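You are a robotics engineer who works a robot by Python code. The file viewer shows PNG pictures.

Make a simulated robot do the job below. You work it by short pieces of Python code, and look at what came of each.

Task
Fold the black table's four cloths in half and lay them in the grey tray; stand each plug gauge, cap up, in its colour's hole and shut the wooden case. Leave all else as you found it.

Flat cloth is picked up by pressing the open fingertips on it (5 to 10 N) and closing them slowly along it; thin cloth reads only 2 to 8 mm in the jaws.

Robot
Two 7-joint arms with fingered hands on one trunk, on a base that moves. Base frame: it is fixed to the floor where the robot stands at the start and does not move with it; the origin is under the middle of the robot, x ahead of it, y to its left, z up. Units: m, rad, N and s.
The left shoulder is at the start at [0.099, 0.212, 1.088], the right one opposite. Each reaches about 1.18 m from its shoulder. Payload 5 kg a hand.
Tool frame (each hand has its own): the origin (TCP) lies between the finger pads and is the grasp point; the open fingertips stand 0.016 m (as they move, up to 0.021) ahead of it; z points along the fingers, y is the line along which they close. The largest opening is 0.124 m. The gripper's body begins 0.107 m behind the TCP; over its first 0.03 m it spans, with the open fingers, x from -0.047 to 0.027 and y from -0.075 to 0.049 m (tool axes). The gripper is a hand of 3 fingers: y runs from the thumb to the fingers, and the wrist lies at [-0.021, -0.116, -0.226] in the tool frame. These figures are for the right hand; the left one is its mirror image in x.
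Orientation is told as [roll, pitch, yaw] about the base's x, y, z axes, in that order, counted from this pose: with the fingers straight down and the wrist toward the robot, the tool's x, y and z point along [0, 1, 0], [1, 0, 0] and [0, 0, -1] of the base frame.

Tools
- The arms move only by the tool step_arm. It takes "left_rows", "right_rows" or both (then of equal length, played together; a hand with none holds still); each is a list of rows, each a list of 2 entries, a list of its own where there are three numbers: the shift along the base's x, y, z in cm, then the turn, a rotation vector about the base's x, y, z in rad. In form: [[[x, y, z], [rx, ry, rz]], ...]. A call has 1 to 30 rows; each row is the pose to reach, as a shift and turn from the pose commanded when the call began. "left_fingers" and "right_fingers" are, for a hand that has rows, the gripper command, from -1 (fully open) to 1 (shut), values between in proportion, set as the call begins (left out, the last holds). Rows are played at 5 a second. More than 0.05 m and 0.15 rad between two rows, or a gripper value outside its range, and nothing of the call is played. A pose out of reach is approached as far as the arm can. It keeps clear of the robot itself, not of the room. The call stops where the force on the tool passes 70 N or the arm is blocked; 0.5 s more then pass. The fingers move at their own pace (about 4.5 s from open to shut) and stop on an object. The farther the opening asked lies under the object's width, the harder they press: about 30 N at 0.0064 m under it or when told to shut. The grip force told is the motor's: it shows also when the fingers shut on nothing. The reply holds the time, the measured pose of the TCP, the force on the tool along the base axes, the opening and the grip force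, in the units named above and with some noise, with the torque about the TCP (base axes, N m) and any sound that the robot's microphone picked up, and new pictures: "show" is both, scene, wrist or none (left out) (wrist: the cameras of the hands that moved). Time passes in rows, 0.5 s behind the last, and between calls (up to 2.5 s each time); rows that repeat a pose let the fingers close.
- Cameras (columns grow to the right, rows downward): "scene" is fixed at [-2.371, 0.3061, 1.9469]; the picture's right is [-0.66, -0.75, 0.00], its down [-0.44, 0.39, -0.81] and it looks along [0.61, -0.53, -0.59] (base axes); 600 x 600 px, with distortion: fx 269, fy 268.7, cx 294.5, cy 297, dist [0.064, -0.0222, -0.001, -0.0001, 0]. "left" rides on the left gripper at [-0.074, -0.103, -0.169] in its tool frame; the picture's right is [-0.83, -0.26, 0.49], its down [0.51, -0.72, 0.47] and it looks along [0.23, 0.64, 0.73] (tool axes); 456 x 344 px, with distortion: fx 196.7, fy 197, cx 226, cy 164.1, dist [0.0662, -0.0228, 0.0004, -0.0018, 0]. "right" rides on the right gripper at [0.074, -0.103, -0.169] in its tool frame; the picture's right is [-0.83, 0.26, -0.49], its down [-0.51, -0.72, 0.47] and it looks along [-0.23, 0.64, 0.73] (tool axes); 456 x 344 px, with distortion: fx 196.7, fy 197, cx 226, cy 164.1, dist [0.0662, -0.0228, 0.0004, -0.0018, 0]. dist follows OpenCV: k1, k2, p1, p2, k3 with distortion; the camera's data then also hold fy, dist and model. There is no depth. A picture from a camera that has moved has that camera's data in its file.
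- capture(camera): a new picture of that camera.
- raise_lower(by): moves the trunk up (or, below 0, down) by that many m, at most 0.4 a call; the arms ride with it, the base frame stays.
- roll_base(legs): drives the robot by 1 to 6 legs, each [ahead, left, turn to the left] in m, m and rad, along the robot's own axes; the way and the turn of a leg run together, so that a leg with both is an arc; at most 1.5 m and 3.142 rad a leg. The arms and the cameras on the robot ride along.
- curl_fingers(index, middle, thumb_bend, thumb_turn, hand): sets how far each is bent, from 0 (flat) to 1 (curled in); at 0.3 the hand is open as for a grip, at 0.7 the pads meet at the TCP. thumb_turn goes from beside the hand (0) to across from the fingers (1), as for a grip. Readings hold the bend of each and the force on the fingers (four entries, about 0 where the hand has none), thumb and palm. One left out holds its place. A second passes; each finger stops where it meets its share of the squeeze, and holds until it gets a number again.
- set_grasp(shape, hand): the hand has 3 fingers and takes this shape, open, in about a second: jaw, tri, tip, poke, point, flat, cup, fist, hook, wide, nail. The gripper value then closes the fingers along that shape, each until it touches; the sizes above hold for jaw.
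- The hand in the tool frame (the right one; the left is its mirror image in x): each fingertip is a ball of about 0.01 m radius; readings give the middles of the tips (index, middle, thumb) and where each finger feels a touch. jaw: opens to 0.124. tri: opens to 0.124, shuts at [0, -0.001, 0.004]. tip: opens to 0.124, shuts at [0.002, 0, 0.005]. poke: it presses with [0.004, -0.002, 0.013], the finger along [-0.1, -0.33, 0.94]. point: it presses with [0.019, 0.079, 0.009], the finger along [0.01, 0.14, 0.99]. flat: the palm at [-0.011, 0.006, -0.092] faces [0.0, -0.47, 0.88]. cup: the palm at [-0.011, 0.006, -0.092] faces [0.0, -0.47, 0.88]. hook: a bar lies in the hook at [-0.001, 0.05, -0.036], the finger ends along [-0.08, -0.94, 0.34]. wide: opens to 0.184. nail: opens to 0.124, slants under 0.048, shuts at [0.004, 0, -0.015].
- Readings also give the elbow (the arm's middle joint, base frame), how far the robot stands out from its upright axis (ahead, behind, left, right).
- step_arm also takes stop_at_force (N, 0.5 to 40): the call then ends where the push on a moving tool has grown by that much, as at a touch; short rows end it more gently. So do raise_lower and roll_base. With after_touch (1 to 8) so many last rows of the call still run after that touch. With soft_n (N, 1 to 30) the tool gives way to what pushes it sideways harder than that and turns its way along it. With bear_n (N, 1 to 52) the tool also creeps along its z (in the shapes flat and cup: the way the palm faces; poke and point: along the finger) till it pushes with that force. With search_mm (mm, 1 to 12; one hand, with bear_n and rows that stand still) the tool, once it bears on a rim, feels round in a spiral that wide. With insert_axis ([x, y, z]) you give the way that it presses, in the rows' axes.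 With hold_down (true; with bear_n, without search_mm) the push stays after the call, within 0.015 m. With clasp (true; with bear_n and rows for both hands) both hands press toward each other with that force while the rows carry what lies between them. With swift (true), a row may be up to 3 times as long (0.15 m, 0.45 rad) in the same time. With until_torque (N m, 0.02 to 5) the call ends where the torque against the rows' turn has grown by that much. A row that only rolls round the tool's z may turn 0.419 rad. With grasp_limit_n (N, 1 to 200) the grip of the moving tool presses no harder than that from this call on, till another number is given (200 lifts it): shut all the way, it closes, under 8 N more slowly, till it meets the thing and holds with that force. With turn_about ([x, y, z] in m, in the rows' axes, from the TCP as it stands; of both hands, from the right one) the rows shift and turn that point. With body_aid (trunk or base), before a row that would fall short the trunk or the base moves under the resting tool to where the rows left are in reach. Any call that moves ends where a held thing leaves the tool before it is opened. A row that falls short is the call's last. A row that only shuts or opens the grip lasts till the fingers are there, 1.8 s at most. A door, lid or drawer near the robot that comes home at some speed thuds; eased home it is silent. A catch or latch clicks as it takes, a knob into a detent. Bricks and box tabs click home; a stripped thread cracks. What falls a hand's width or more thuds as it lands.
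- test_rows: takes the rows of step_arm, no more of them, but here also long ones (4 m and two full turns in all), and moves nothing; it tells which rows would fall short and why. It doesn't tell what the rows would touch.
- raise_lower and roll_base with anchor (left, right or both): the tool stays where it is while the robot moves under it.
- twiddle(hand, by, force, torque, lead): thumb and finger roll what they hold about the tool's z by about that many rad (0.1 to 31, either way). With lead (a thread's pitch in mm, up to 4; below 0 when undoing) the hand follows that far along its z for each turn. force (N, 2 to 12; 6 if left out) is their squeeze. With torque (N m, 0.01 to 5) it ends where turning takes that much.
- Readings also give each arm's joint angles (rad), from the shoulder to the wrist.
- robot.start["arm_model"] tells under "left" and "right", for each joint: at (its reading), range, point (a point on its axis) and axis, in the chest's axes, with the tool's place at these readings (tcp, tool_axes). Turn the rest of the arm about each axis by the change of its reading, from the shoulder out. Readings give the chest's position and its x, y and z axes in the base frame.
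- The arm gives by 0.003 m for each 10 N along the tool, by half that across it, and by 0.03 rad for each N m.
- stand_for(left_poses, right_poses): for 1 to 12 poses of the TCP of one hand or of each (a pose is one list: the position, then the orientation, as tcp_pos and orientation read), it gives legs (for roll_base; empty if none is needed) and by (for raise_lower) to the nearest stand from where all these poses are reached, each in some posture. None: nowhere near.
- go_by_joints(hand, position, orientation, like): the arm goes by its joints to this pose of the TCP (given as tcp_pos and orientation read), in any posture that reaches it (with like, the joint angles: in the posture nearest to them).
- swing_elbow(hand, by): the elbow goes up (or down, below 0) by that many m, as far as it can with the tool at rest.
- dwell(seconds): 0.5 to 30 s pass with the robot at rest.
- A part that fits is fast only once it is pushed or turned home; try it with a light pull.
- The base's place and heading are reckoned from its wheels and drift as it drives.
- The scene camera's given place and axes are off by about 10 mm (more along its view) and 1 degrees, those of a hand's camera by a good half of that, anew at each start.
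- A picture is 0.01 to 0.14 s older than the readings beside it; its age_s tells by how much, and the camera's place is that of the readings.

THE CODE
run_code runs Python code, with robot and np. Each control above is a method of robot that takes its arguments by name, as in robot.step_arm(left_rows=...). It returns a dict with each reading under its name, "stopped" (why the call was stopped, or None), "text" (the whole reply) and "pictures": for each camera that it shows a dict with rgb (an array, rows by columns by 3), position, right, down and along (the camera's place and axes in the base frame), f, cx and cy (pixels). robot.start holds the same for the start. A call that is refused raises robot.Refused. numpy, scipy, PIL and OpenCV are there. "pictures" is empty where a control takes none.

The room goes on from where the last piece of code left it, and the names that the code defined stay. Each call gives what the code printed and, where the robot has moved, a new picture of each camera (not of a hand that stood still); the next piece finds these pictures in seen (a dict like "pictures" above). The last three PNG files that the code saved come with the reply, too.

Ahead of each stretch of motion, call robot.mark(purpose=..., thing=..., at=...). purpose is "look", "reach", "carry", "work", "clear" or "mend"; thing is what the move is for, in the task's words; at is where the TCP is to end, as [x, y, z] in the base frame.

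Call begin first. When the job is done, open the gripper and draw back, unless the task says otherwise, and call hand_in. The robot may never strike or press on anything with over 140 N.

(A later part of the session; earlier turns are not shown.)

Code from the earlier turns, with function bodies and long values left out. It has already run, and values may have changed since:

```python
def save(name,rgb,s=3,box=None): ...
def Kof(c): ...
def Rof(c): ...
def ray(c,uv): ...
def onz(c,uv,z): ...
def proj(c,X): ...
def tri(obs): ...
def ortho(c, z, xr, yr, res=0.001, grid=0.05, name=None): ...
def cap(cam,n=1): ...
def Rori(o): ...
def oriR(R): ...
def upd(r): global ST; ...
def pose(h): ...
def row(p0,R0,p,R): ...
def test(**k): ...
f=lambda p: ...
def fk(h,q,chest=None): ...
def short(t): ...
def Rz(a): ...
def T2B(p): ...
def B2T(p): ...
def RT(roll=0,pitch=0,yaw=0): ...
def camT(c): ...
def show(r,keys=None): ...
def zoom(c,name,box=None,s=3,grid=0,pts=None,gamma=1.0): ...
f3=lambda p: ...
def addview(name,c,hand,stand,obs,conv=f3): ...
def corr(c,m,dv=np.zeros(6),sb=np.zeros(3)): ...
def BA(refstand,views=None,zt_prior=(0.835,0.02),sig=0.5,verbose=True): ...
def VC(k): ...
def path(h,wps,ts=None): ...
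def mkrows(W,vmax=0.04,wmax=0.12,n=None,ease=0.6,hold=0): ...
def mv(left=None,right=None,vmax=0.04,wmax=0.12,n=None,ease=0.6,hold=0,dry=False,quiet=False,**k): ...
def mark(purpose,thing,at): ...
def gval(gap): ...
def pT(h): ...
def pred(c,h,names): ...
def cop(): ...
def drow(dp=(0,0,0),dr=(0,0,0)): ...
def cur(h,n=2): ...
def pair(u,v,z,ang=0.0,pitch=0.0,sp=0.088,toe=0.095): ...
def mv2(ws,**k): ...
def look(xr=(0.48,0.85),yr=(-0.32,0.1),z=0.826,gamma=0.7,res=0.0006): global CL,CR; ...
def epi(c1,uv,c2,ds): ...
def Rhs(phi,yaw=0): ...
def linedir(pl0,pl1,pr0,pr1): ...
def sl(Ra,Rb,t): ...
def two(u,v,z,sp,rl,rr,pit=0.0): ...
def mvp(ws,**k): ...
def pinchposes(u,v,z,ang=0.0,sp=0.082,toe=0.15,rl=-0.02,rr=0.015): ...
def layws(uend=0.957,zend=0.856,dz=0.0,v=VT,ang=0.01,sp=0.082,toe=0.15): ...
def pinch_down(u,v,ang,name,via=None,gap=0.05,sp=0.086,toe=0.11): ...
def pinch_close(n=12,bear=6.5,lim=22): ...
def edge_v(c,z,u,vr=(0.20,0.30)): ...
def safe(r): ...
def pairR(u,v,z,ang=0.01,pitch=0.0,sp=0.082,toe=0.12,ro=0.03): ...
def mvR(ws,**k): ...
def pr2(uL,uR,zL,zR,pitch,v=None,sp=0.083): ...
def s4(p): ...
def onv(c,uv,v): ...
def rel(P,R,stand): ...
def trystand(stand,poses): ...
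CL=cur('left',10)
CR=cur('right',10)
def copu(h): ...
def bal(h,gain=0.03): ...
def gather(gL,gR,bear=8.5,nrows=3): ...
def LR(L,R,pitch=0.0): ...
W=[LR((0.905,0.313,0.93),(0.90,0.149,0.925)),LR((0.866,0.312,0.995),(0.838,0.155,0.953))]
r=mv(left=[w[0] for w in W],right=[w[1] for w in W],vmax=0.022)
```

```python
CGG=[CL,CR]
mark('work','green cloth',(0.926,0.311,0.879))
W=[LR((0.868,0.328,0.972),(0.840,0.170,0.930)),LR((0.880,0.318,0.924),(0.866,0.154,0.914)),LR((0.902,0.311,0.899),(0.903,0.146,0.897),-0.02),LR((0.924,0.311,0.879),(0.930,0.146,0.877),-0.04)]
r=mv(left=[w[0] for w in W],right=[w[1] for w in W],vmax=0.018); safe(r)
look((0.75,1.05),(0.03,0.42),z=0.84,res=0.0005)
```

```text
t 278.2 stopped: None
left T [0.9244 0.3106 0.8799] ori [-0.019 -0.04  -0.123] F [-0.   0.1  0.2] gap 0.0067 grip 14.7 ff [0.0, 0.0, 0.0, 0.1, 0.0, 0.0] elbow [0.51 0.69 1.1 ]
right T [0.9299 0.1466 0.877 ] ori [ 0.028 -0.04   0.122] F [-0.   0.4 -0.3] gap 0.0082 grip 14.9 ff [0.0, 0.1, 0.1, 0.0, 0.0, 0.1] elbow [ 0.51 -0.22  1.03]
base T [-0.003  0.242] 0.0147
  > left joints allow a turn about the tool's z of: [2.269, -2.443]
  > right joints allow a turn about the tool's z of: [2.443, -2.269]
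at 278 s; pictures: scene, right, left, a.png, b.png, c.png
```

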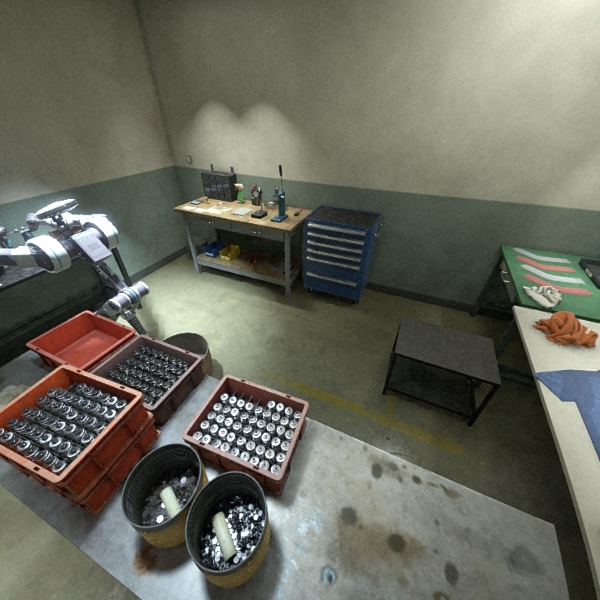

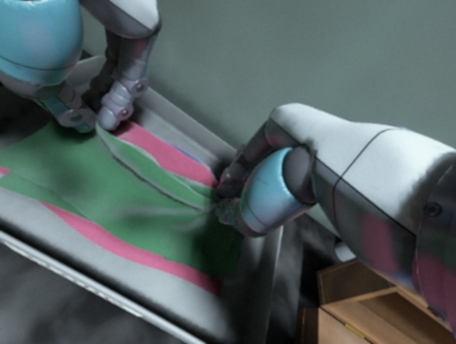

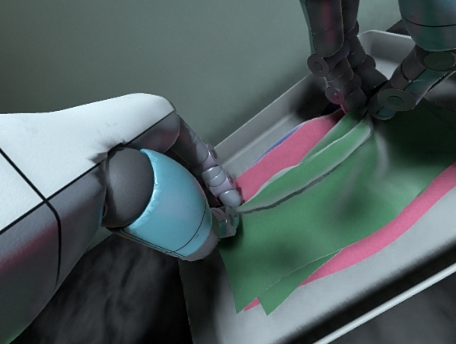

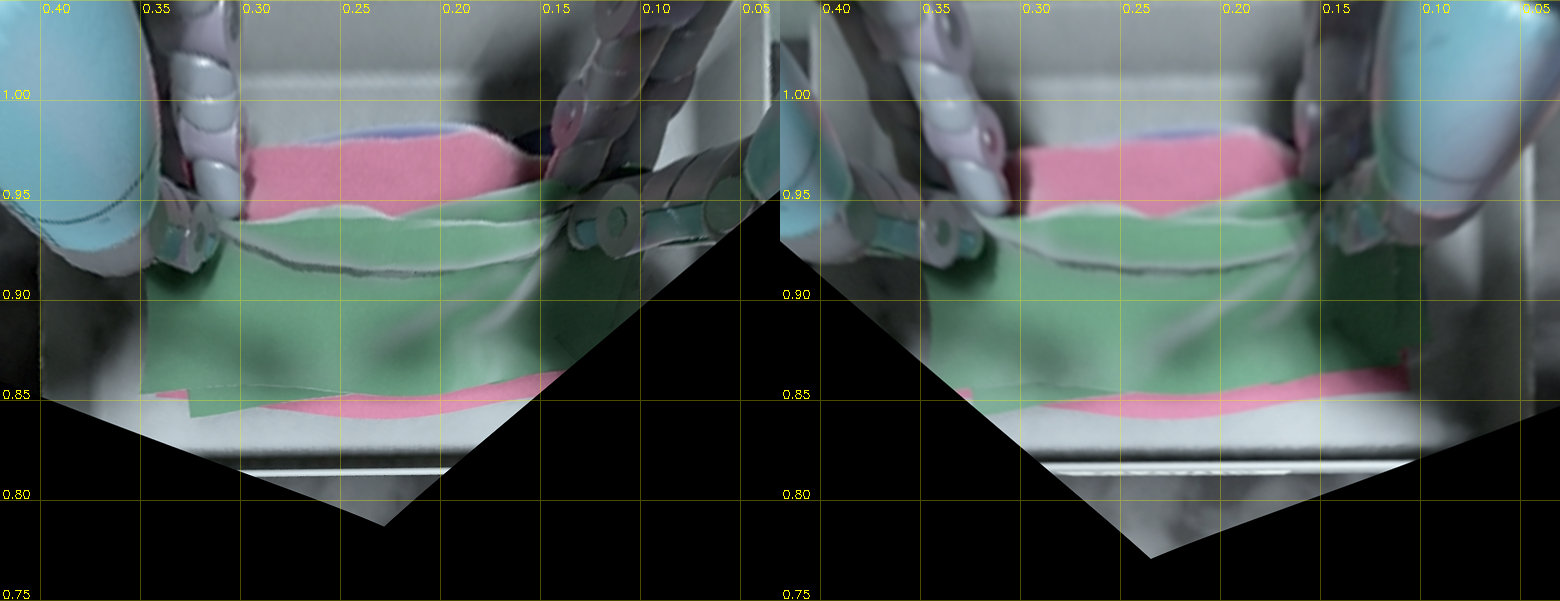

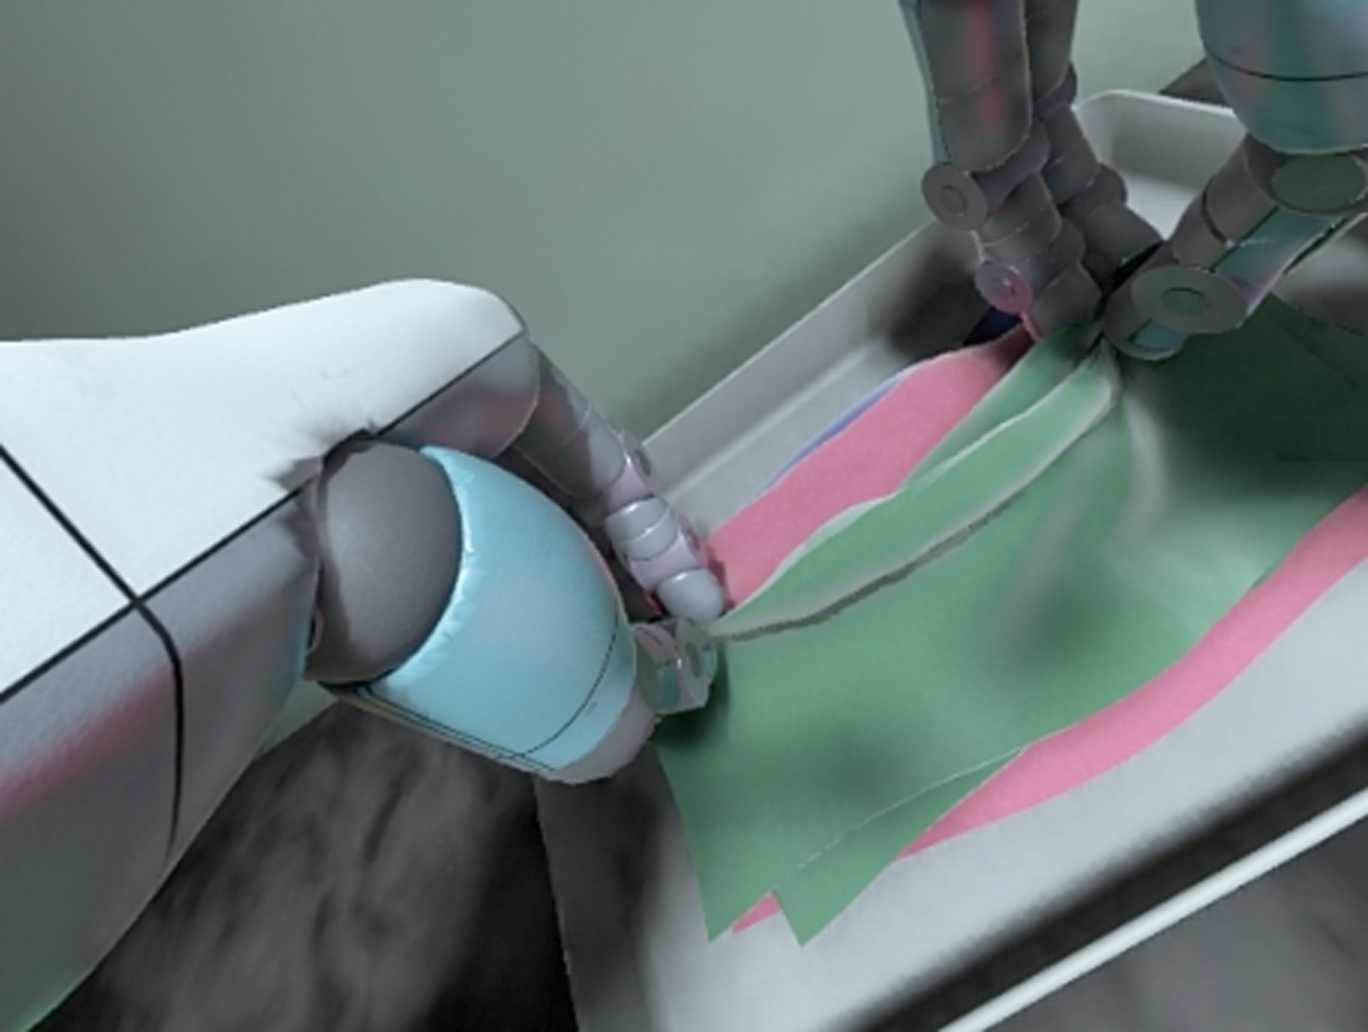

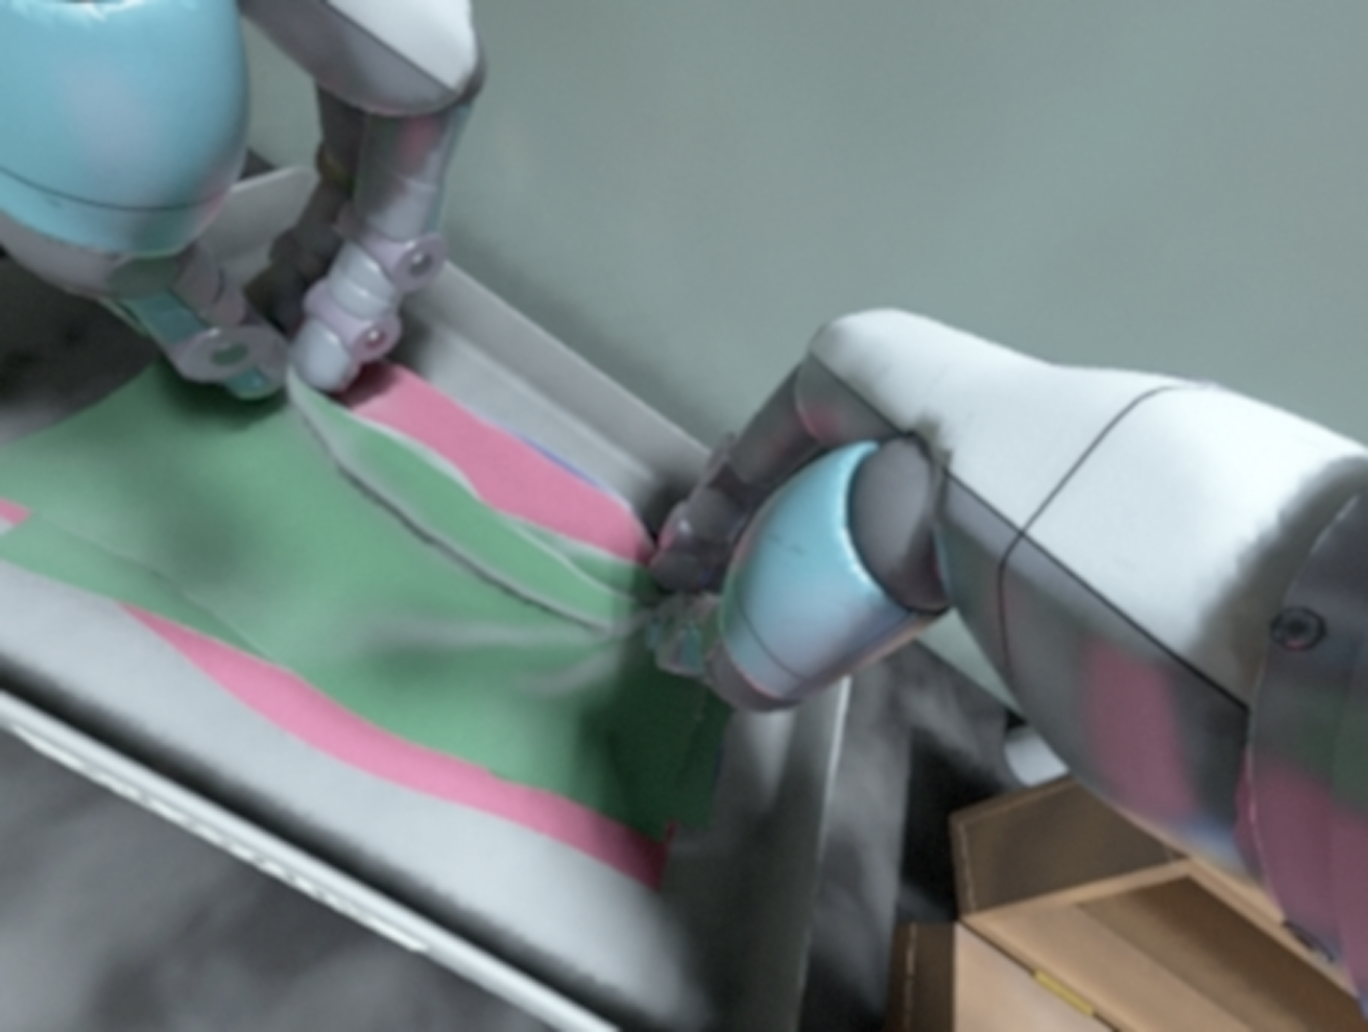

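```python
mark('work','green cloth',(0.94,0.303,0.873))
W=[LR((0.938,0.302,0.873),(0.947,0.138,0.872),-0.08)]
r=mv(left=[w[0] for w in W],right=[w[1] for w in W],n=5,left_fingers=gval(0.03),right_fingers=gval(0.03))
look((0.75,1.05),(0.03,0.42),z=0.84,res=0.0005)
```

```text
t 279.6 stopped: None
left T [0.9378 0.302  0.8719] ori [-0.028 -0.082 -0.119] F [ 0.5 -0.3 -0.2] gap 0.0294 grip 0.1 ff [0.0, 0.0, 0.0, 0.0, 0.0, 0.1] elbow [0.52 0.68 1.09]
right T [0.9468 0.1375 0.8716] ori [ 0.015 -0.084  0.115] F [ 0.1  0.4 -0.6] gap 0.0306 grip 0.1 ff [0.1, 0.0, 0.0, 0.1, 0.0, 0.1] elbow [ 0.51 -0.22  1.03]
base T [-0.003  0.242] 0.0147
  > left joints allow a turn about the tool's z of: [2.094, -2.443]
  > right joints allow a turn about the tool's z of: [2.443, -2.094]
at 280 s; pictures: scene, right, left, a.png, b.png, c.png
```

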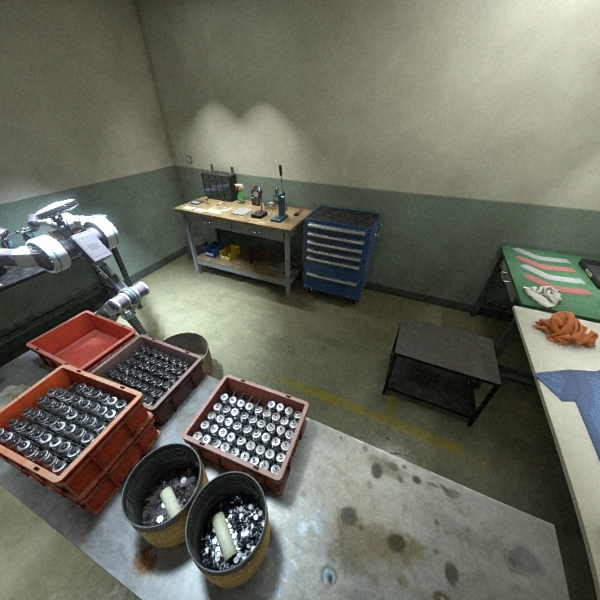

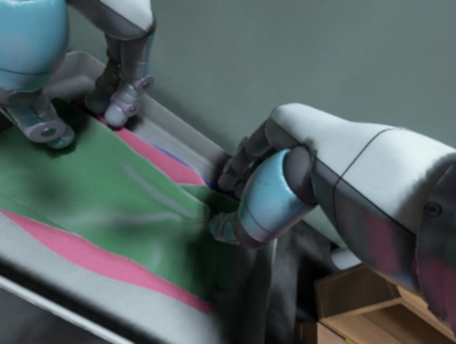

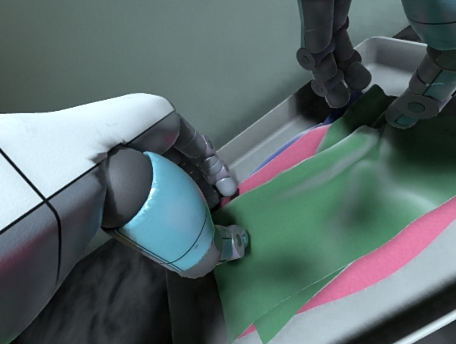

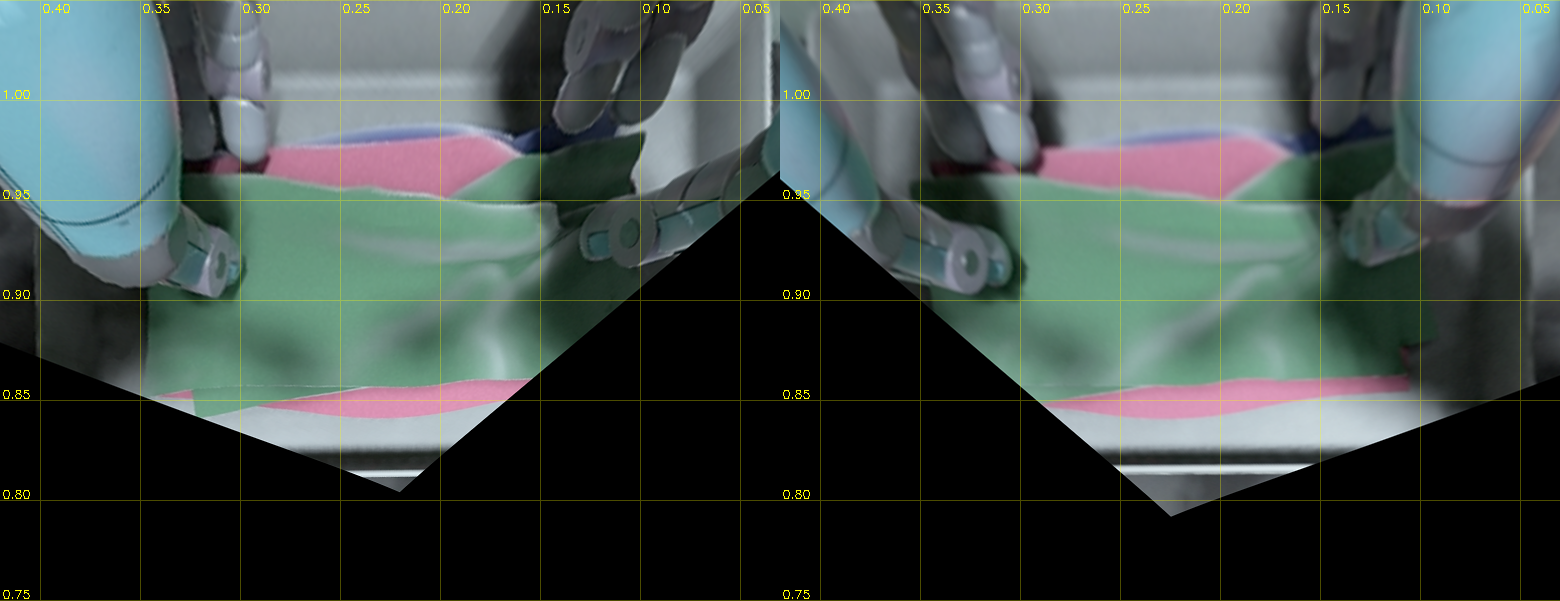

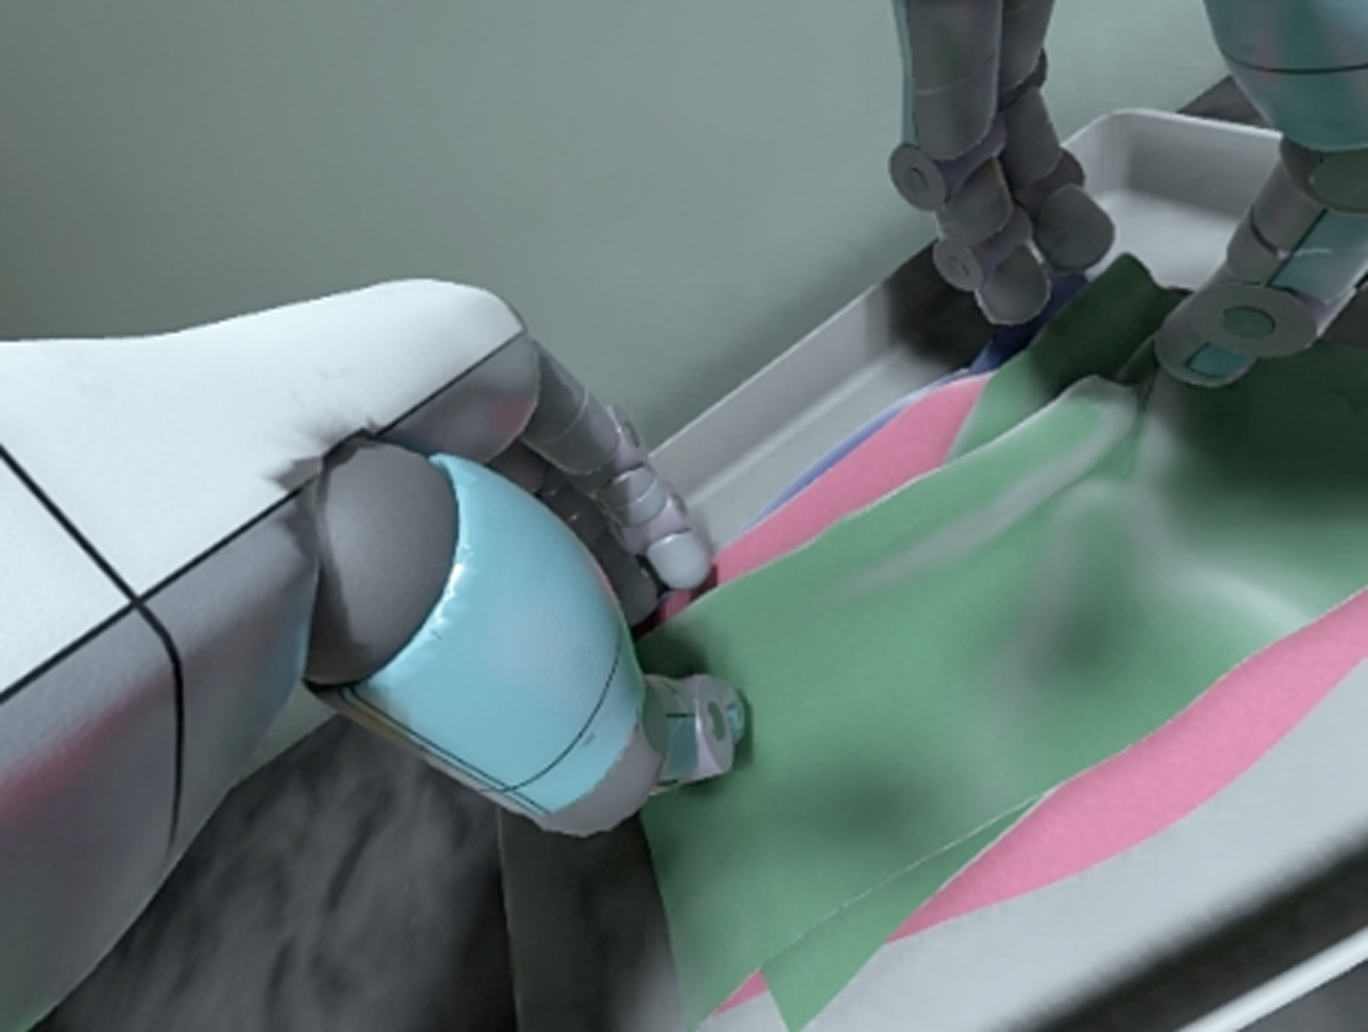

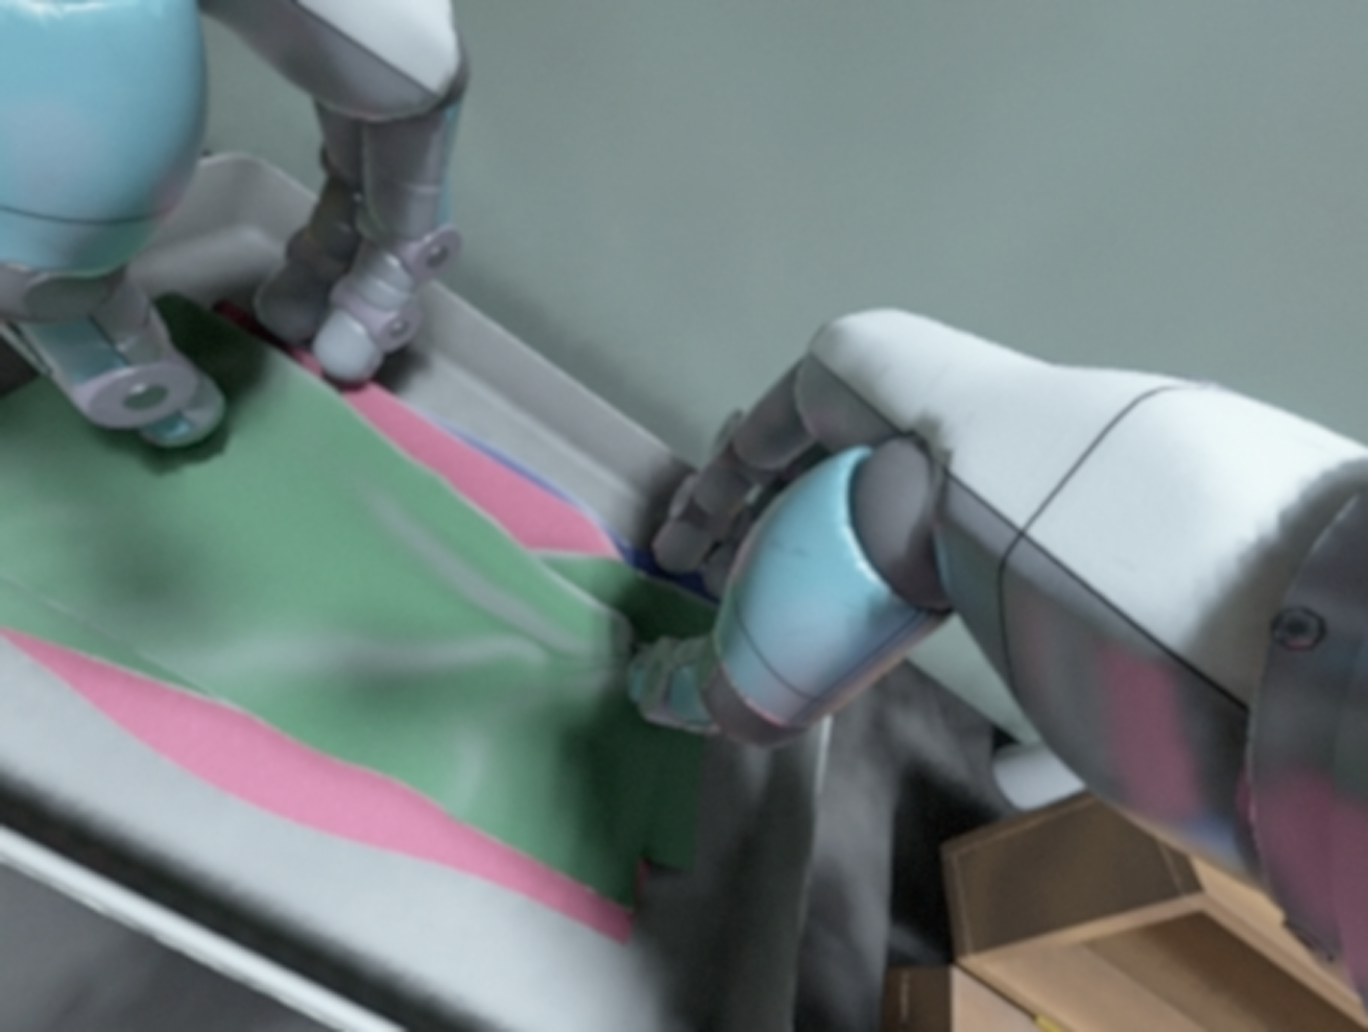

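```python
mark('work','green cloth',(0.976,0.138,0.871))
a1=LR((0.938,0.304,0.880),(0.962,0.141,0.868),-0.13); a2=LR((0.935,0.308,0.895),(0.977,0.141,0.869),-0.16); a3=LR((0.92,0.315,0.925),(0.972,0.145,0.90),-0.14); a4=LR((0.88,0.335,0.965),(0.90,0.155,0.96),-0.05)
W=[a1,a2,a3,a4]
r=mv(left=[w[0] for w in W],right=[w[1] for w in W],vmax=0.02,left_fingers=gval(0.03),right_fingers=gval(0.026))
look((0.75,1.05),(0.03,0.42),z=0.84,res=0.0005)
```

```text
t 282.5 stopped: None
left T [0.88   0.335  0.9655] ori [-0.021 -0.06  -0.116] F [-0.   0.2  0.2] gap 0.0294 grip 0.0 ff [0.0, 0.0, 0.0, 0.0, 0.0, 0.1] elbow [0.49 0.72 1.14]
right T [0.8998 0.1557 0.9607] ori [ 0.026 -0.056  0.124] F [ 0.5  0.5 -0.4] gap 0.0262 grip 0.1 ff [0.1, 0.0, 0.0, 0.0, 0.1, 0.0] elbow [ 0.51 -0.22  1.07]
base T [-0.003  0.242] 0.0147
  > left joints allow a turn about the tool's z of: [3.142, -2.618]
  > right joints allow a turn about the tool's z of: [2.618, -2.443]
at 282 s; pictures: scene, right, left, a.png, b.png, c.png
```

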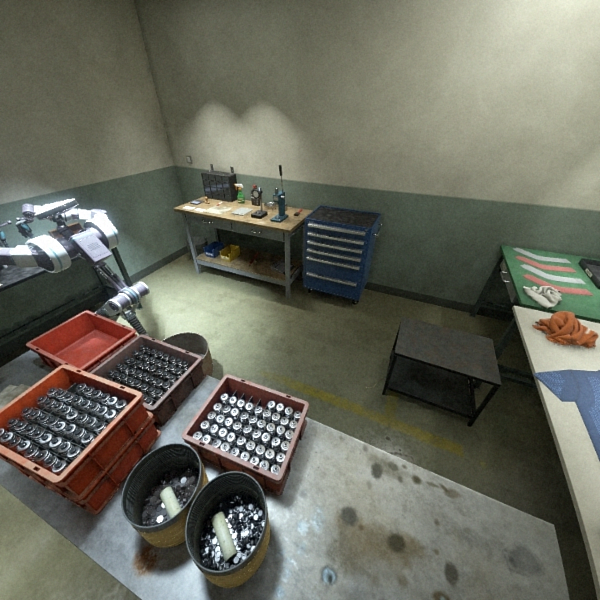

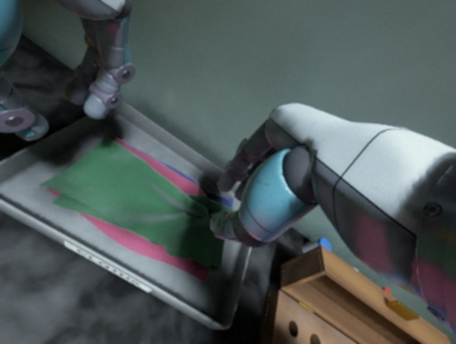

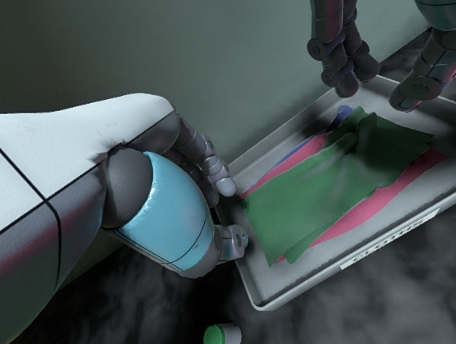

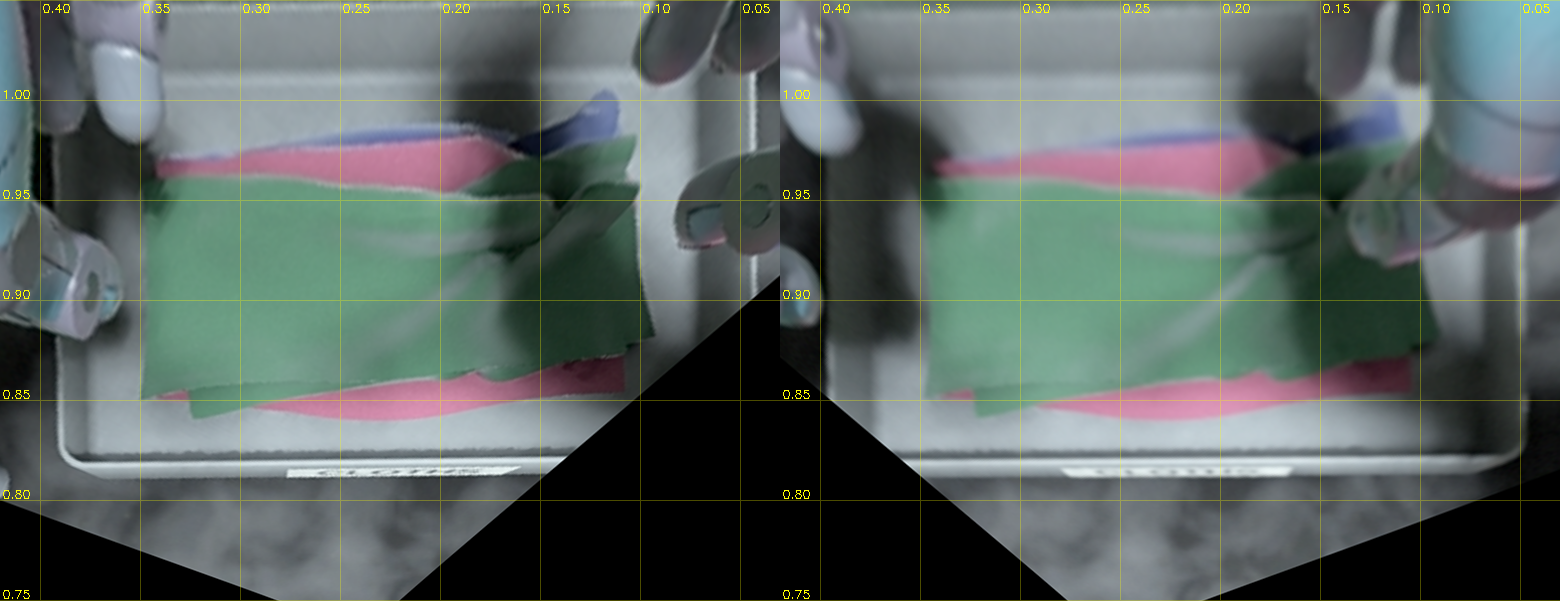

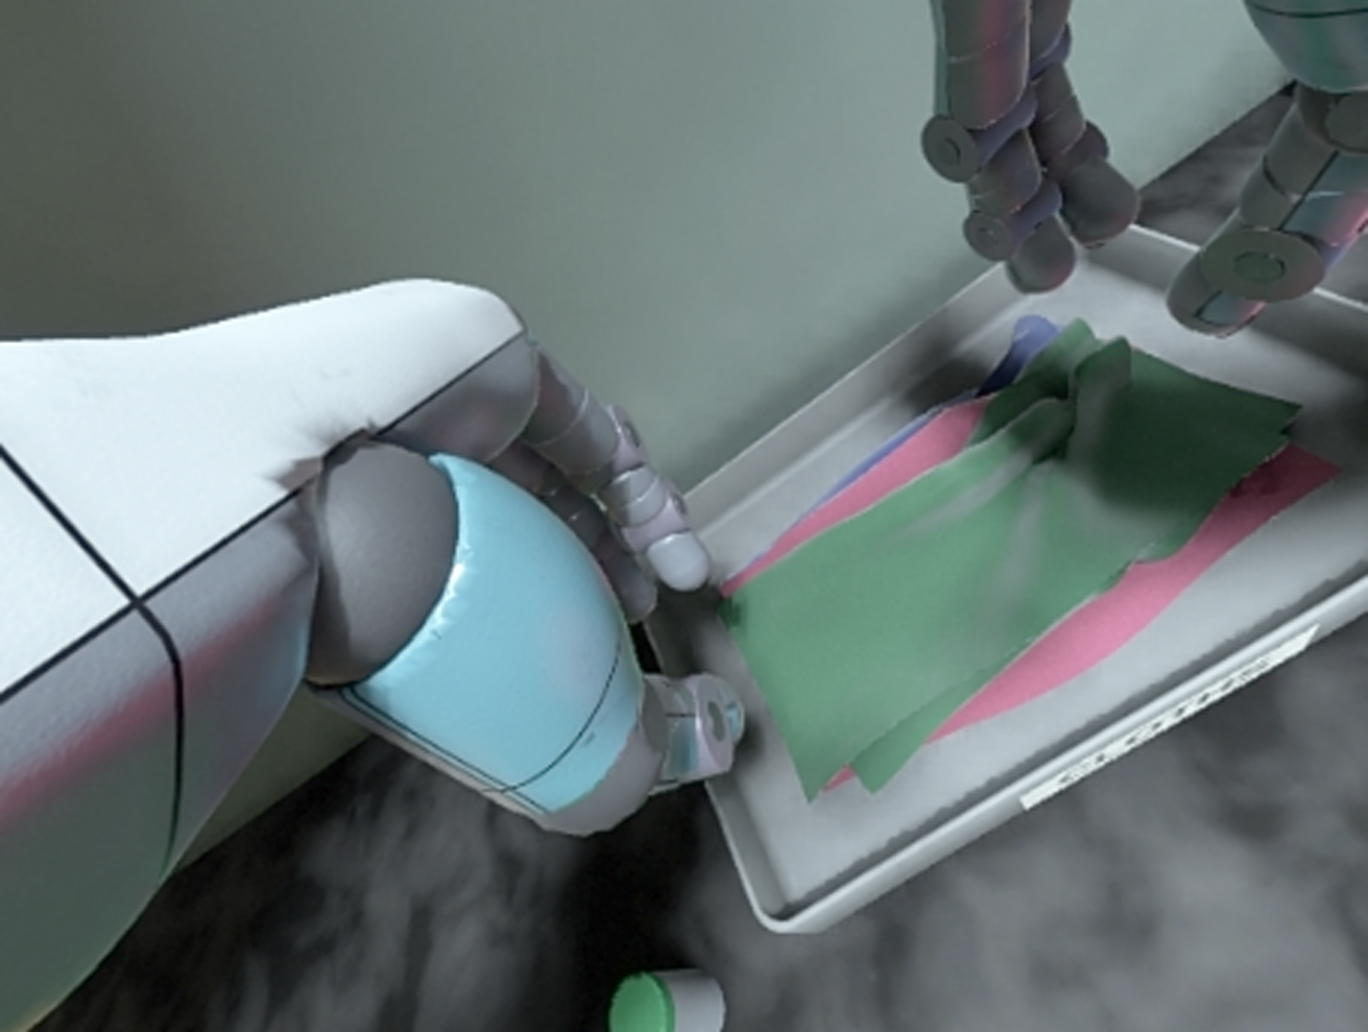

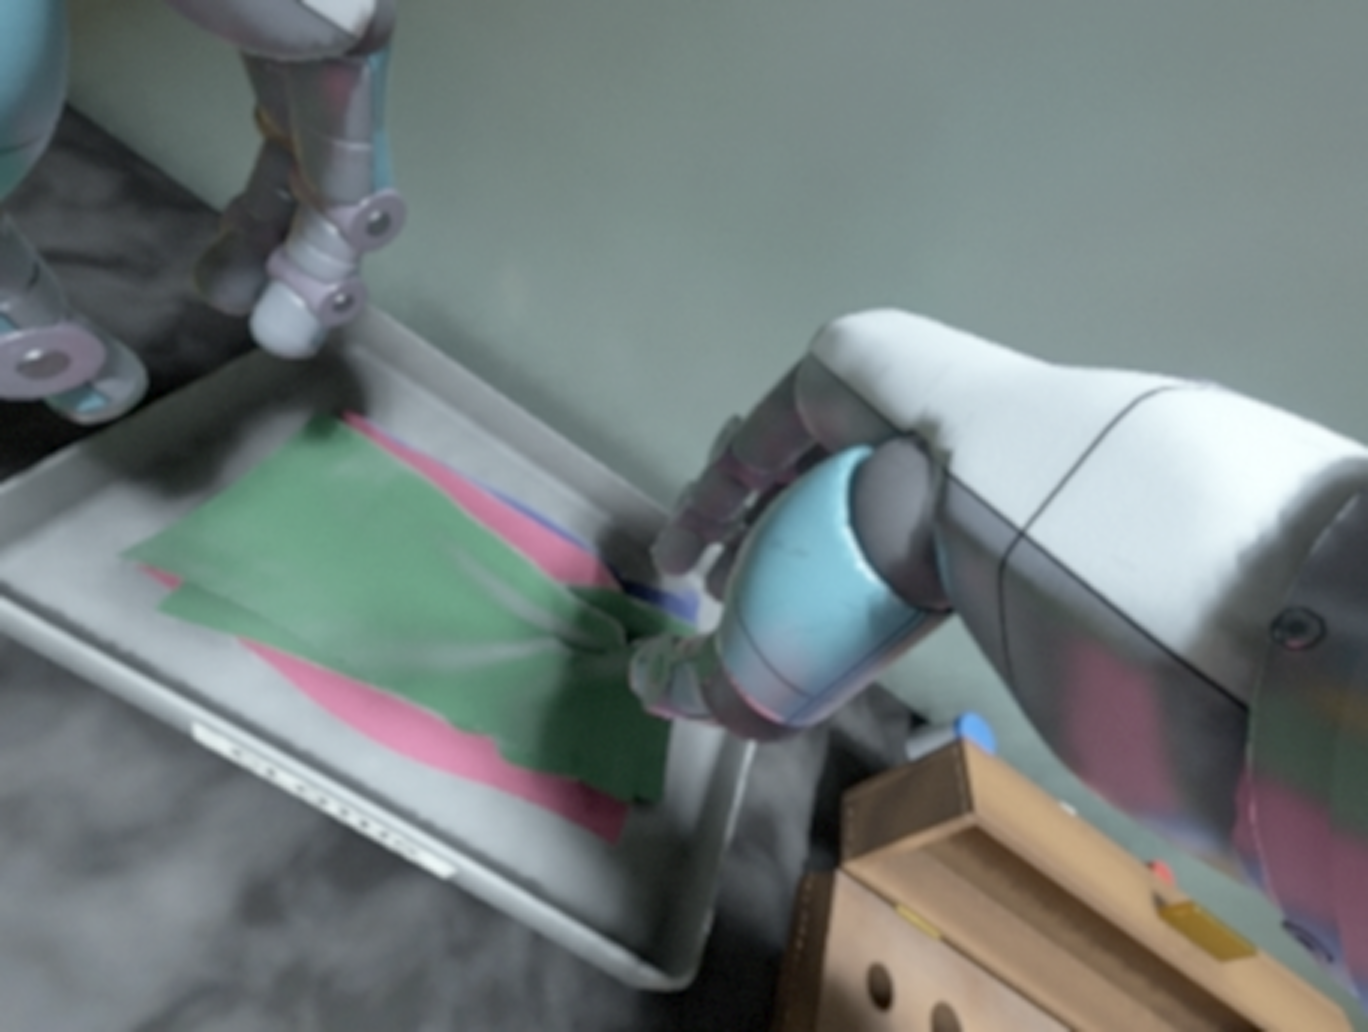

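```python
CG4=CR; CGG+= [CL]
mark('reach','yellow cloth',(0.667,0.80,0.84))
w1=pinchposes(0.76,0.46,0.99,0.0,0.088,0.11,0,0); w2=pinchposes(0.667,0.715,0.96,0.01,0.086,0.11,0,0)
r=mv(left=[w1[0],w2[0]],right=[w1[1],w2[1]],vmax=0.045,left_fingers=gval(0.07),right_fingers=gval(0.07))
look((0.48,1.08),(0.5,1.15),z=0.826,res=0.0008)
```

```text
t 286.8 stopped: None
left T [0.6663 0.8011 0.9605] ori [ 0.002  0.    -0.101] F [0.2 0.4 0. ] gap 0.0674 grip 0.1 ff [0.0, 0.0, 0.0, 0.1, 0.0, 0.0] elbow [0.13 0.93 1.09]
right T [0.6683 0.6285 0.9602] ori [0.    0.005 0.119] F [ 0.2  0.1 -0.2] gap 0.0682 grip 0.0 ff [0.0, 0.0, 0.0, 0.0, 0.0, 0.0] elbow [0.56 0.15 1.17]
base T [-0.003  0.242] 0.0147
  > left joints allow a turn about the tool's z of: [2.967, -0.873]
  > right joints allow a turn about the tool's z of: [0.873, -2.618]
at 287 s; pictures: scene, right, left, a.png, b.png, c.png
```

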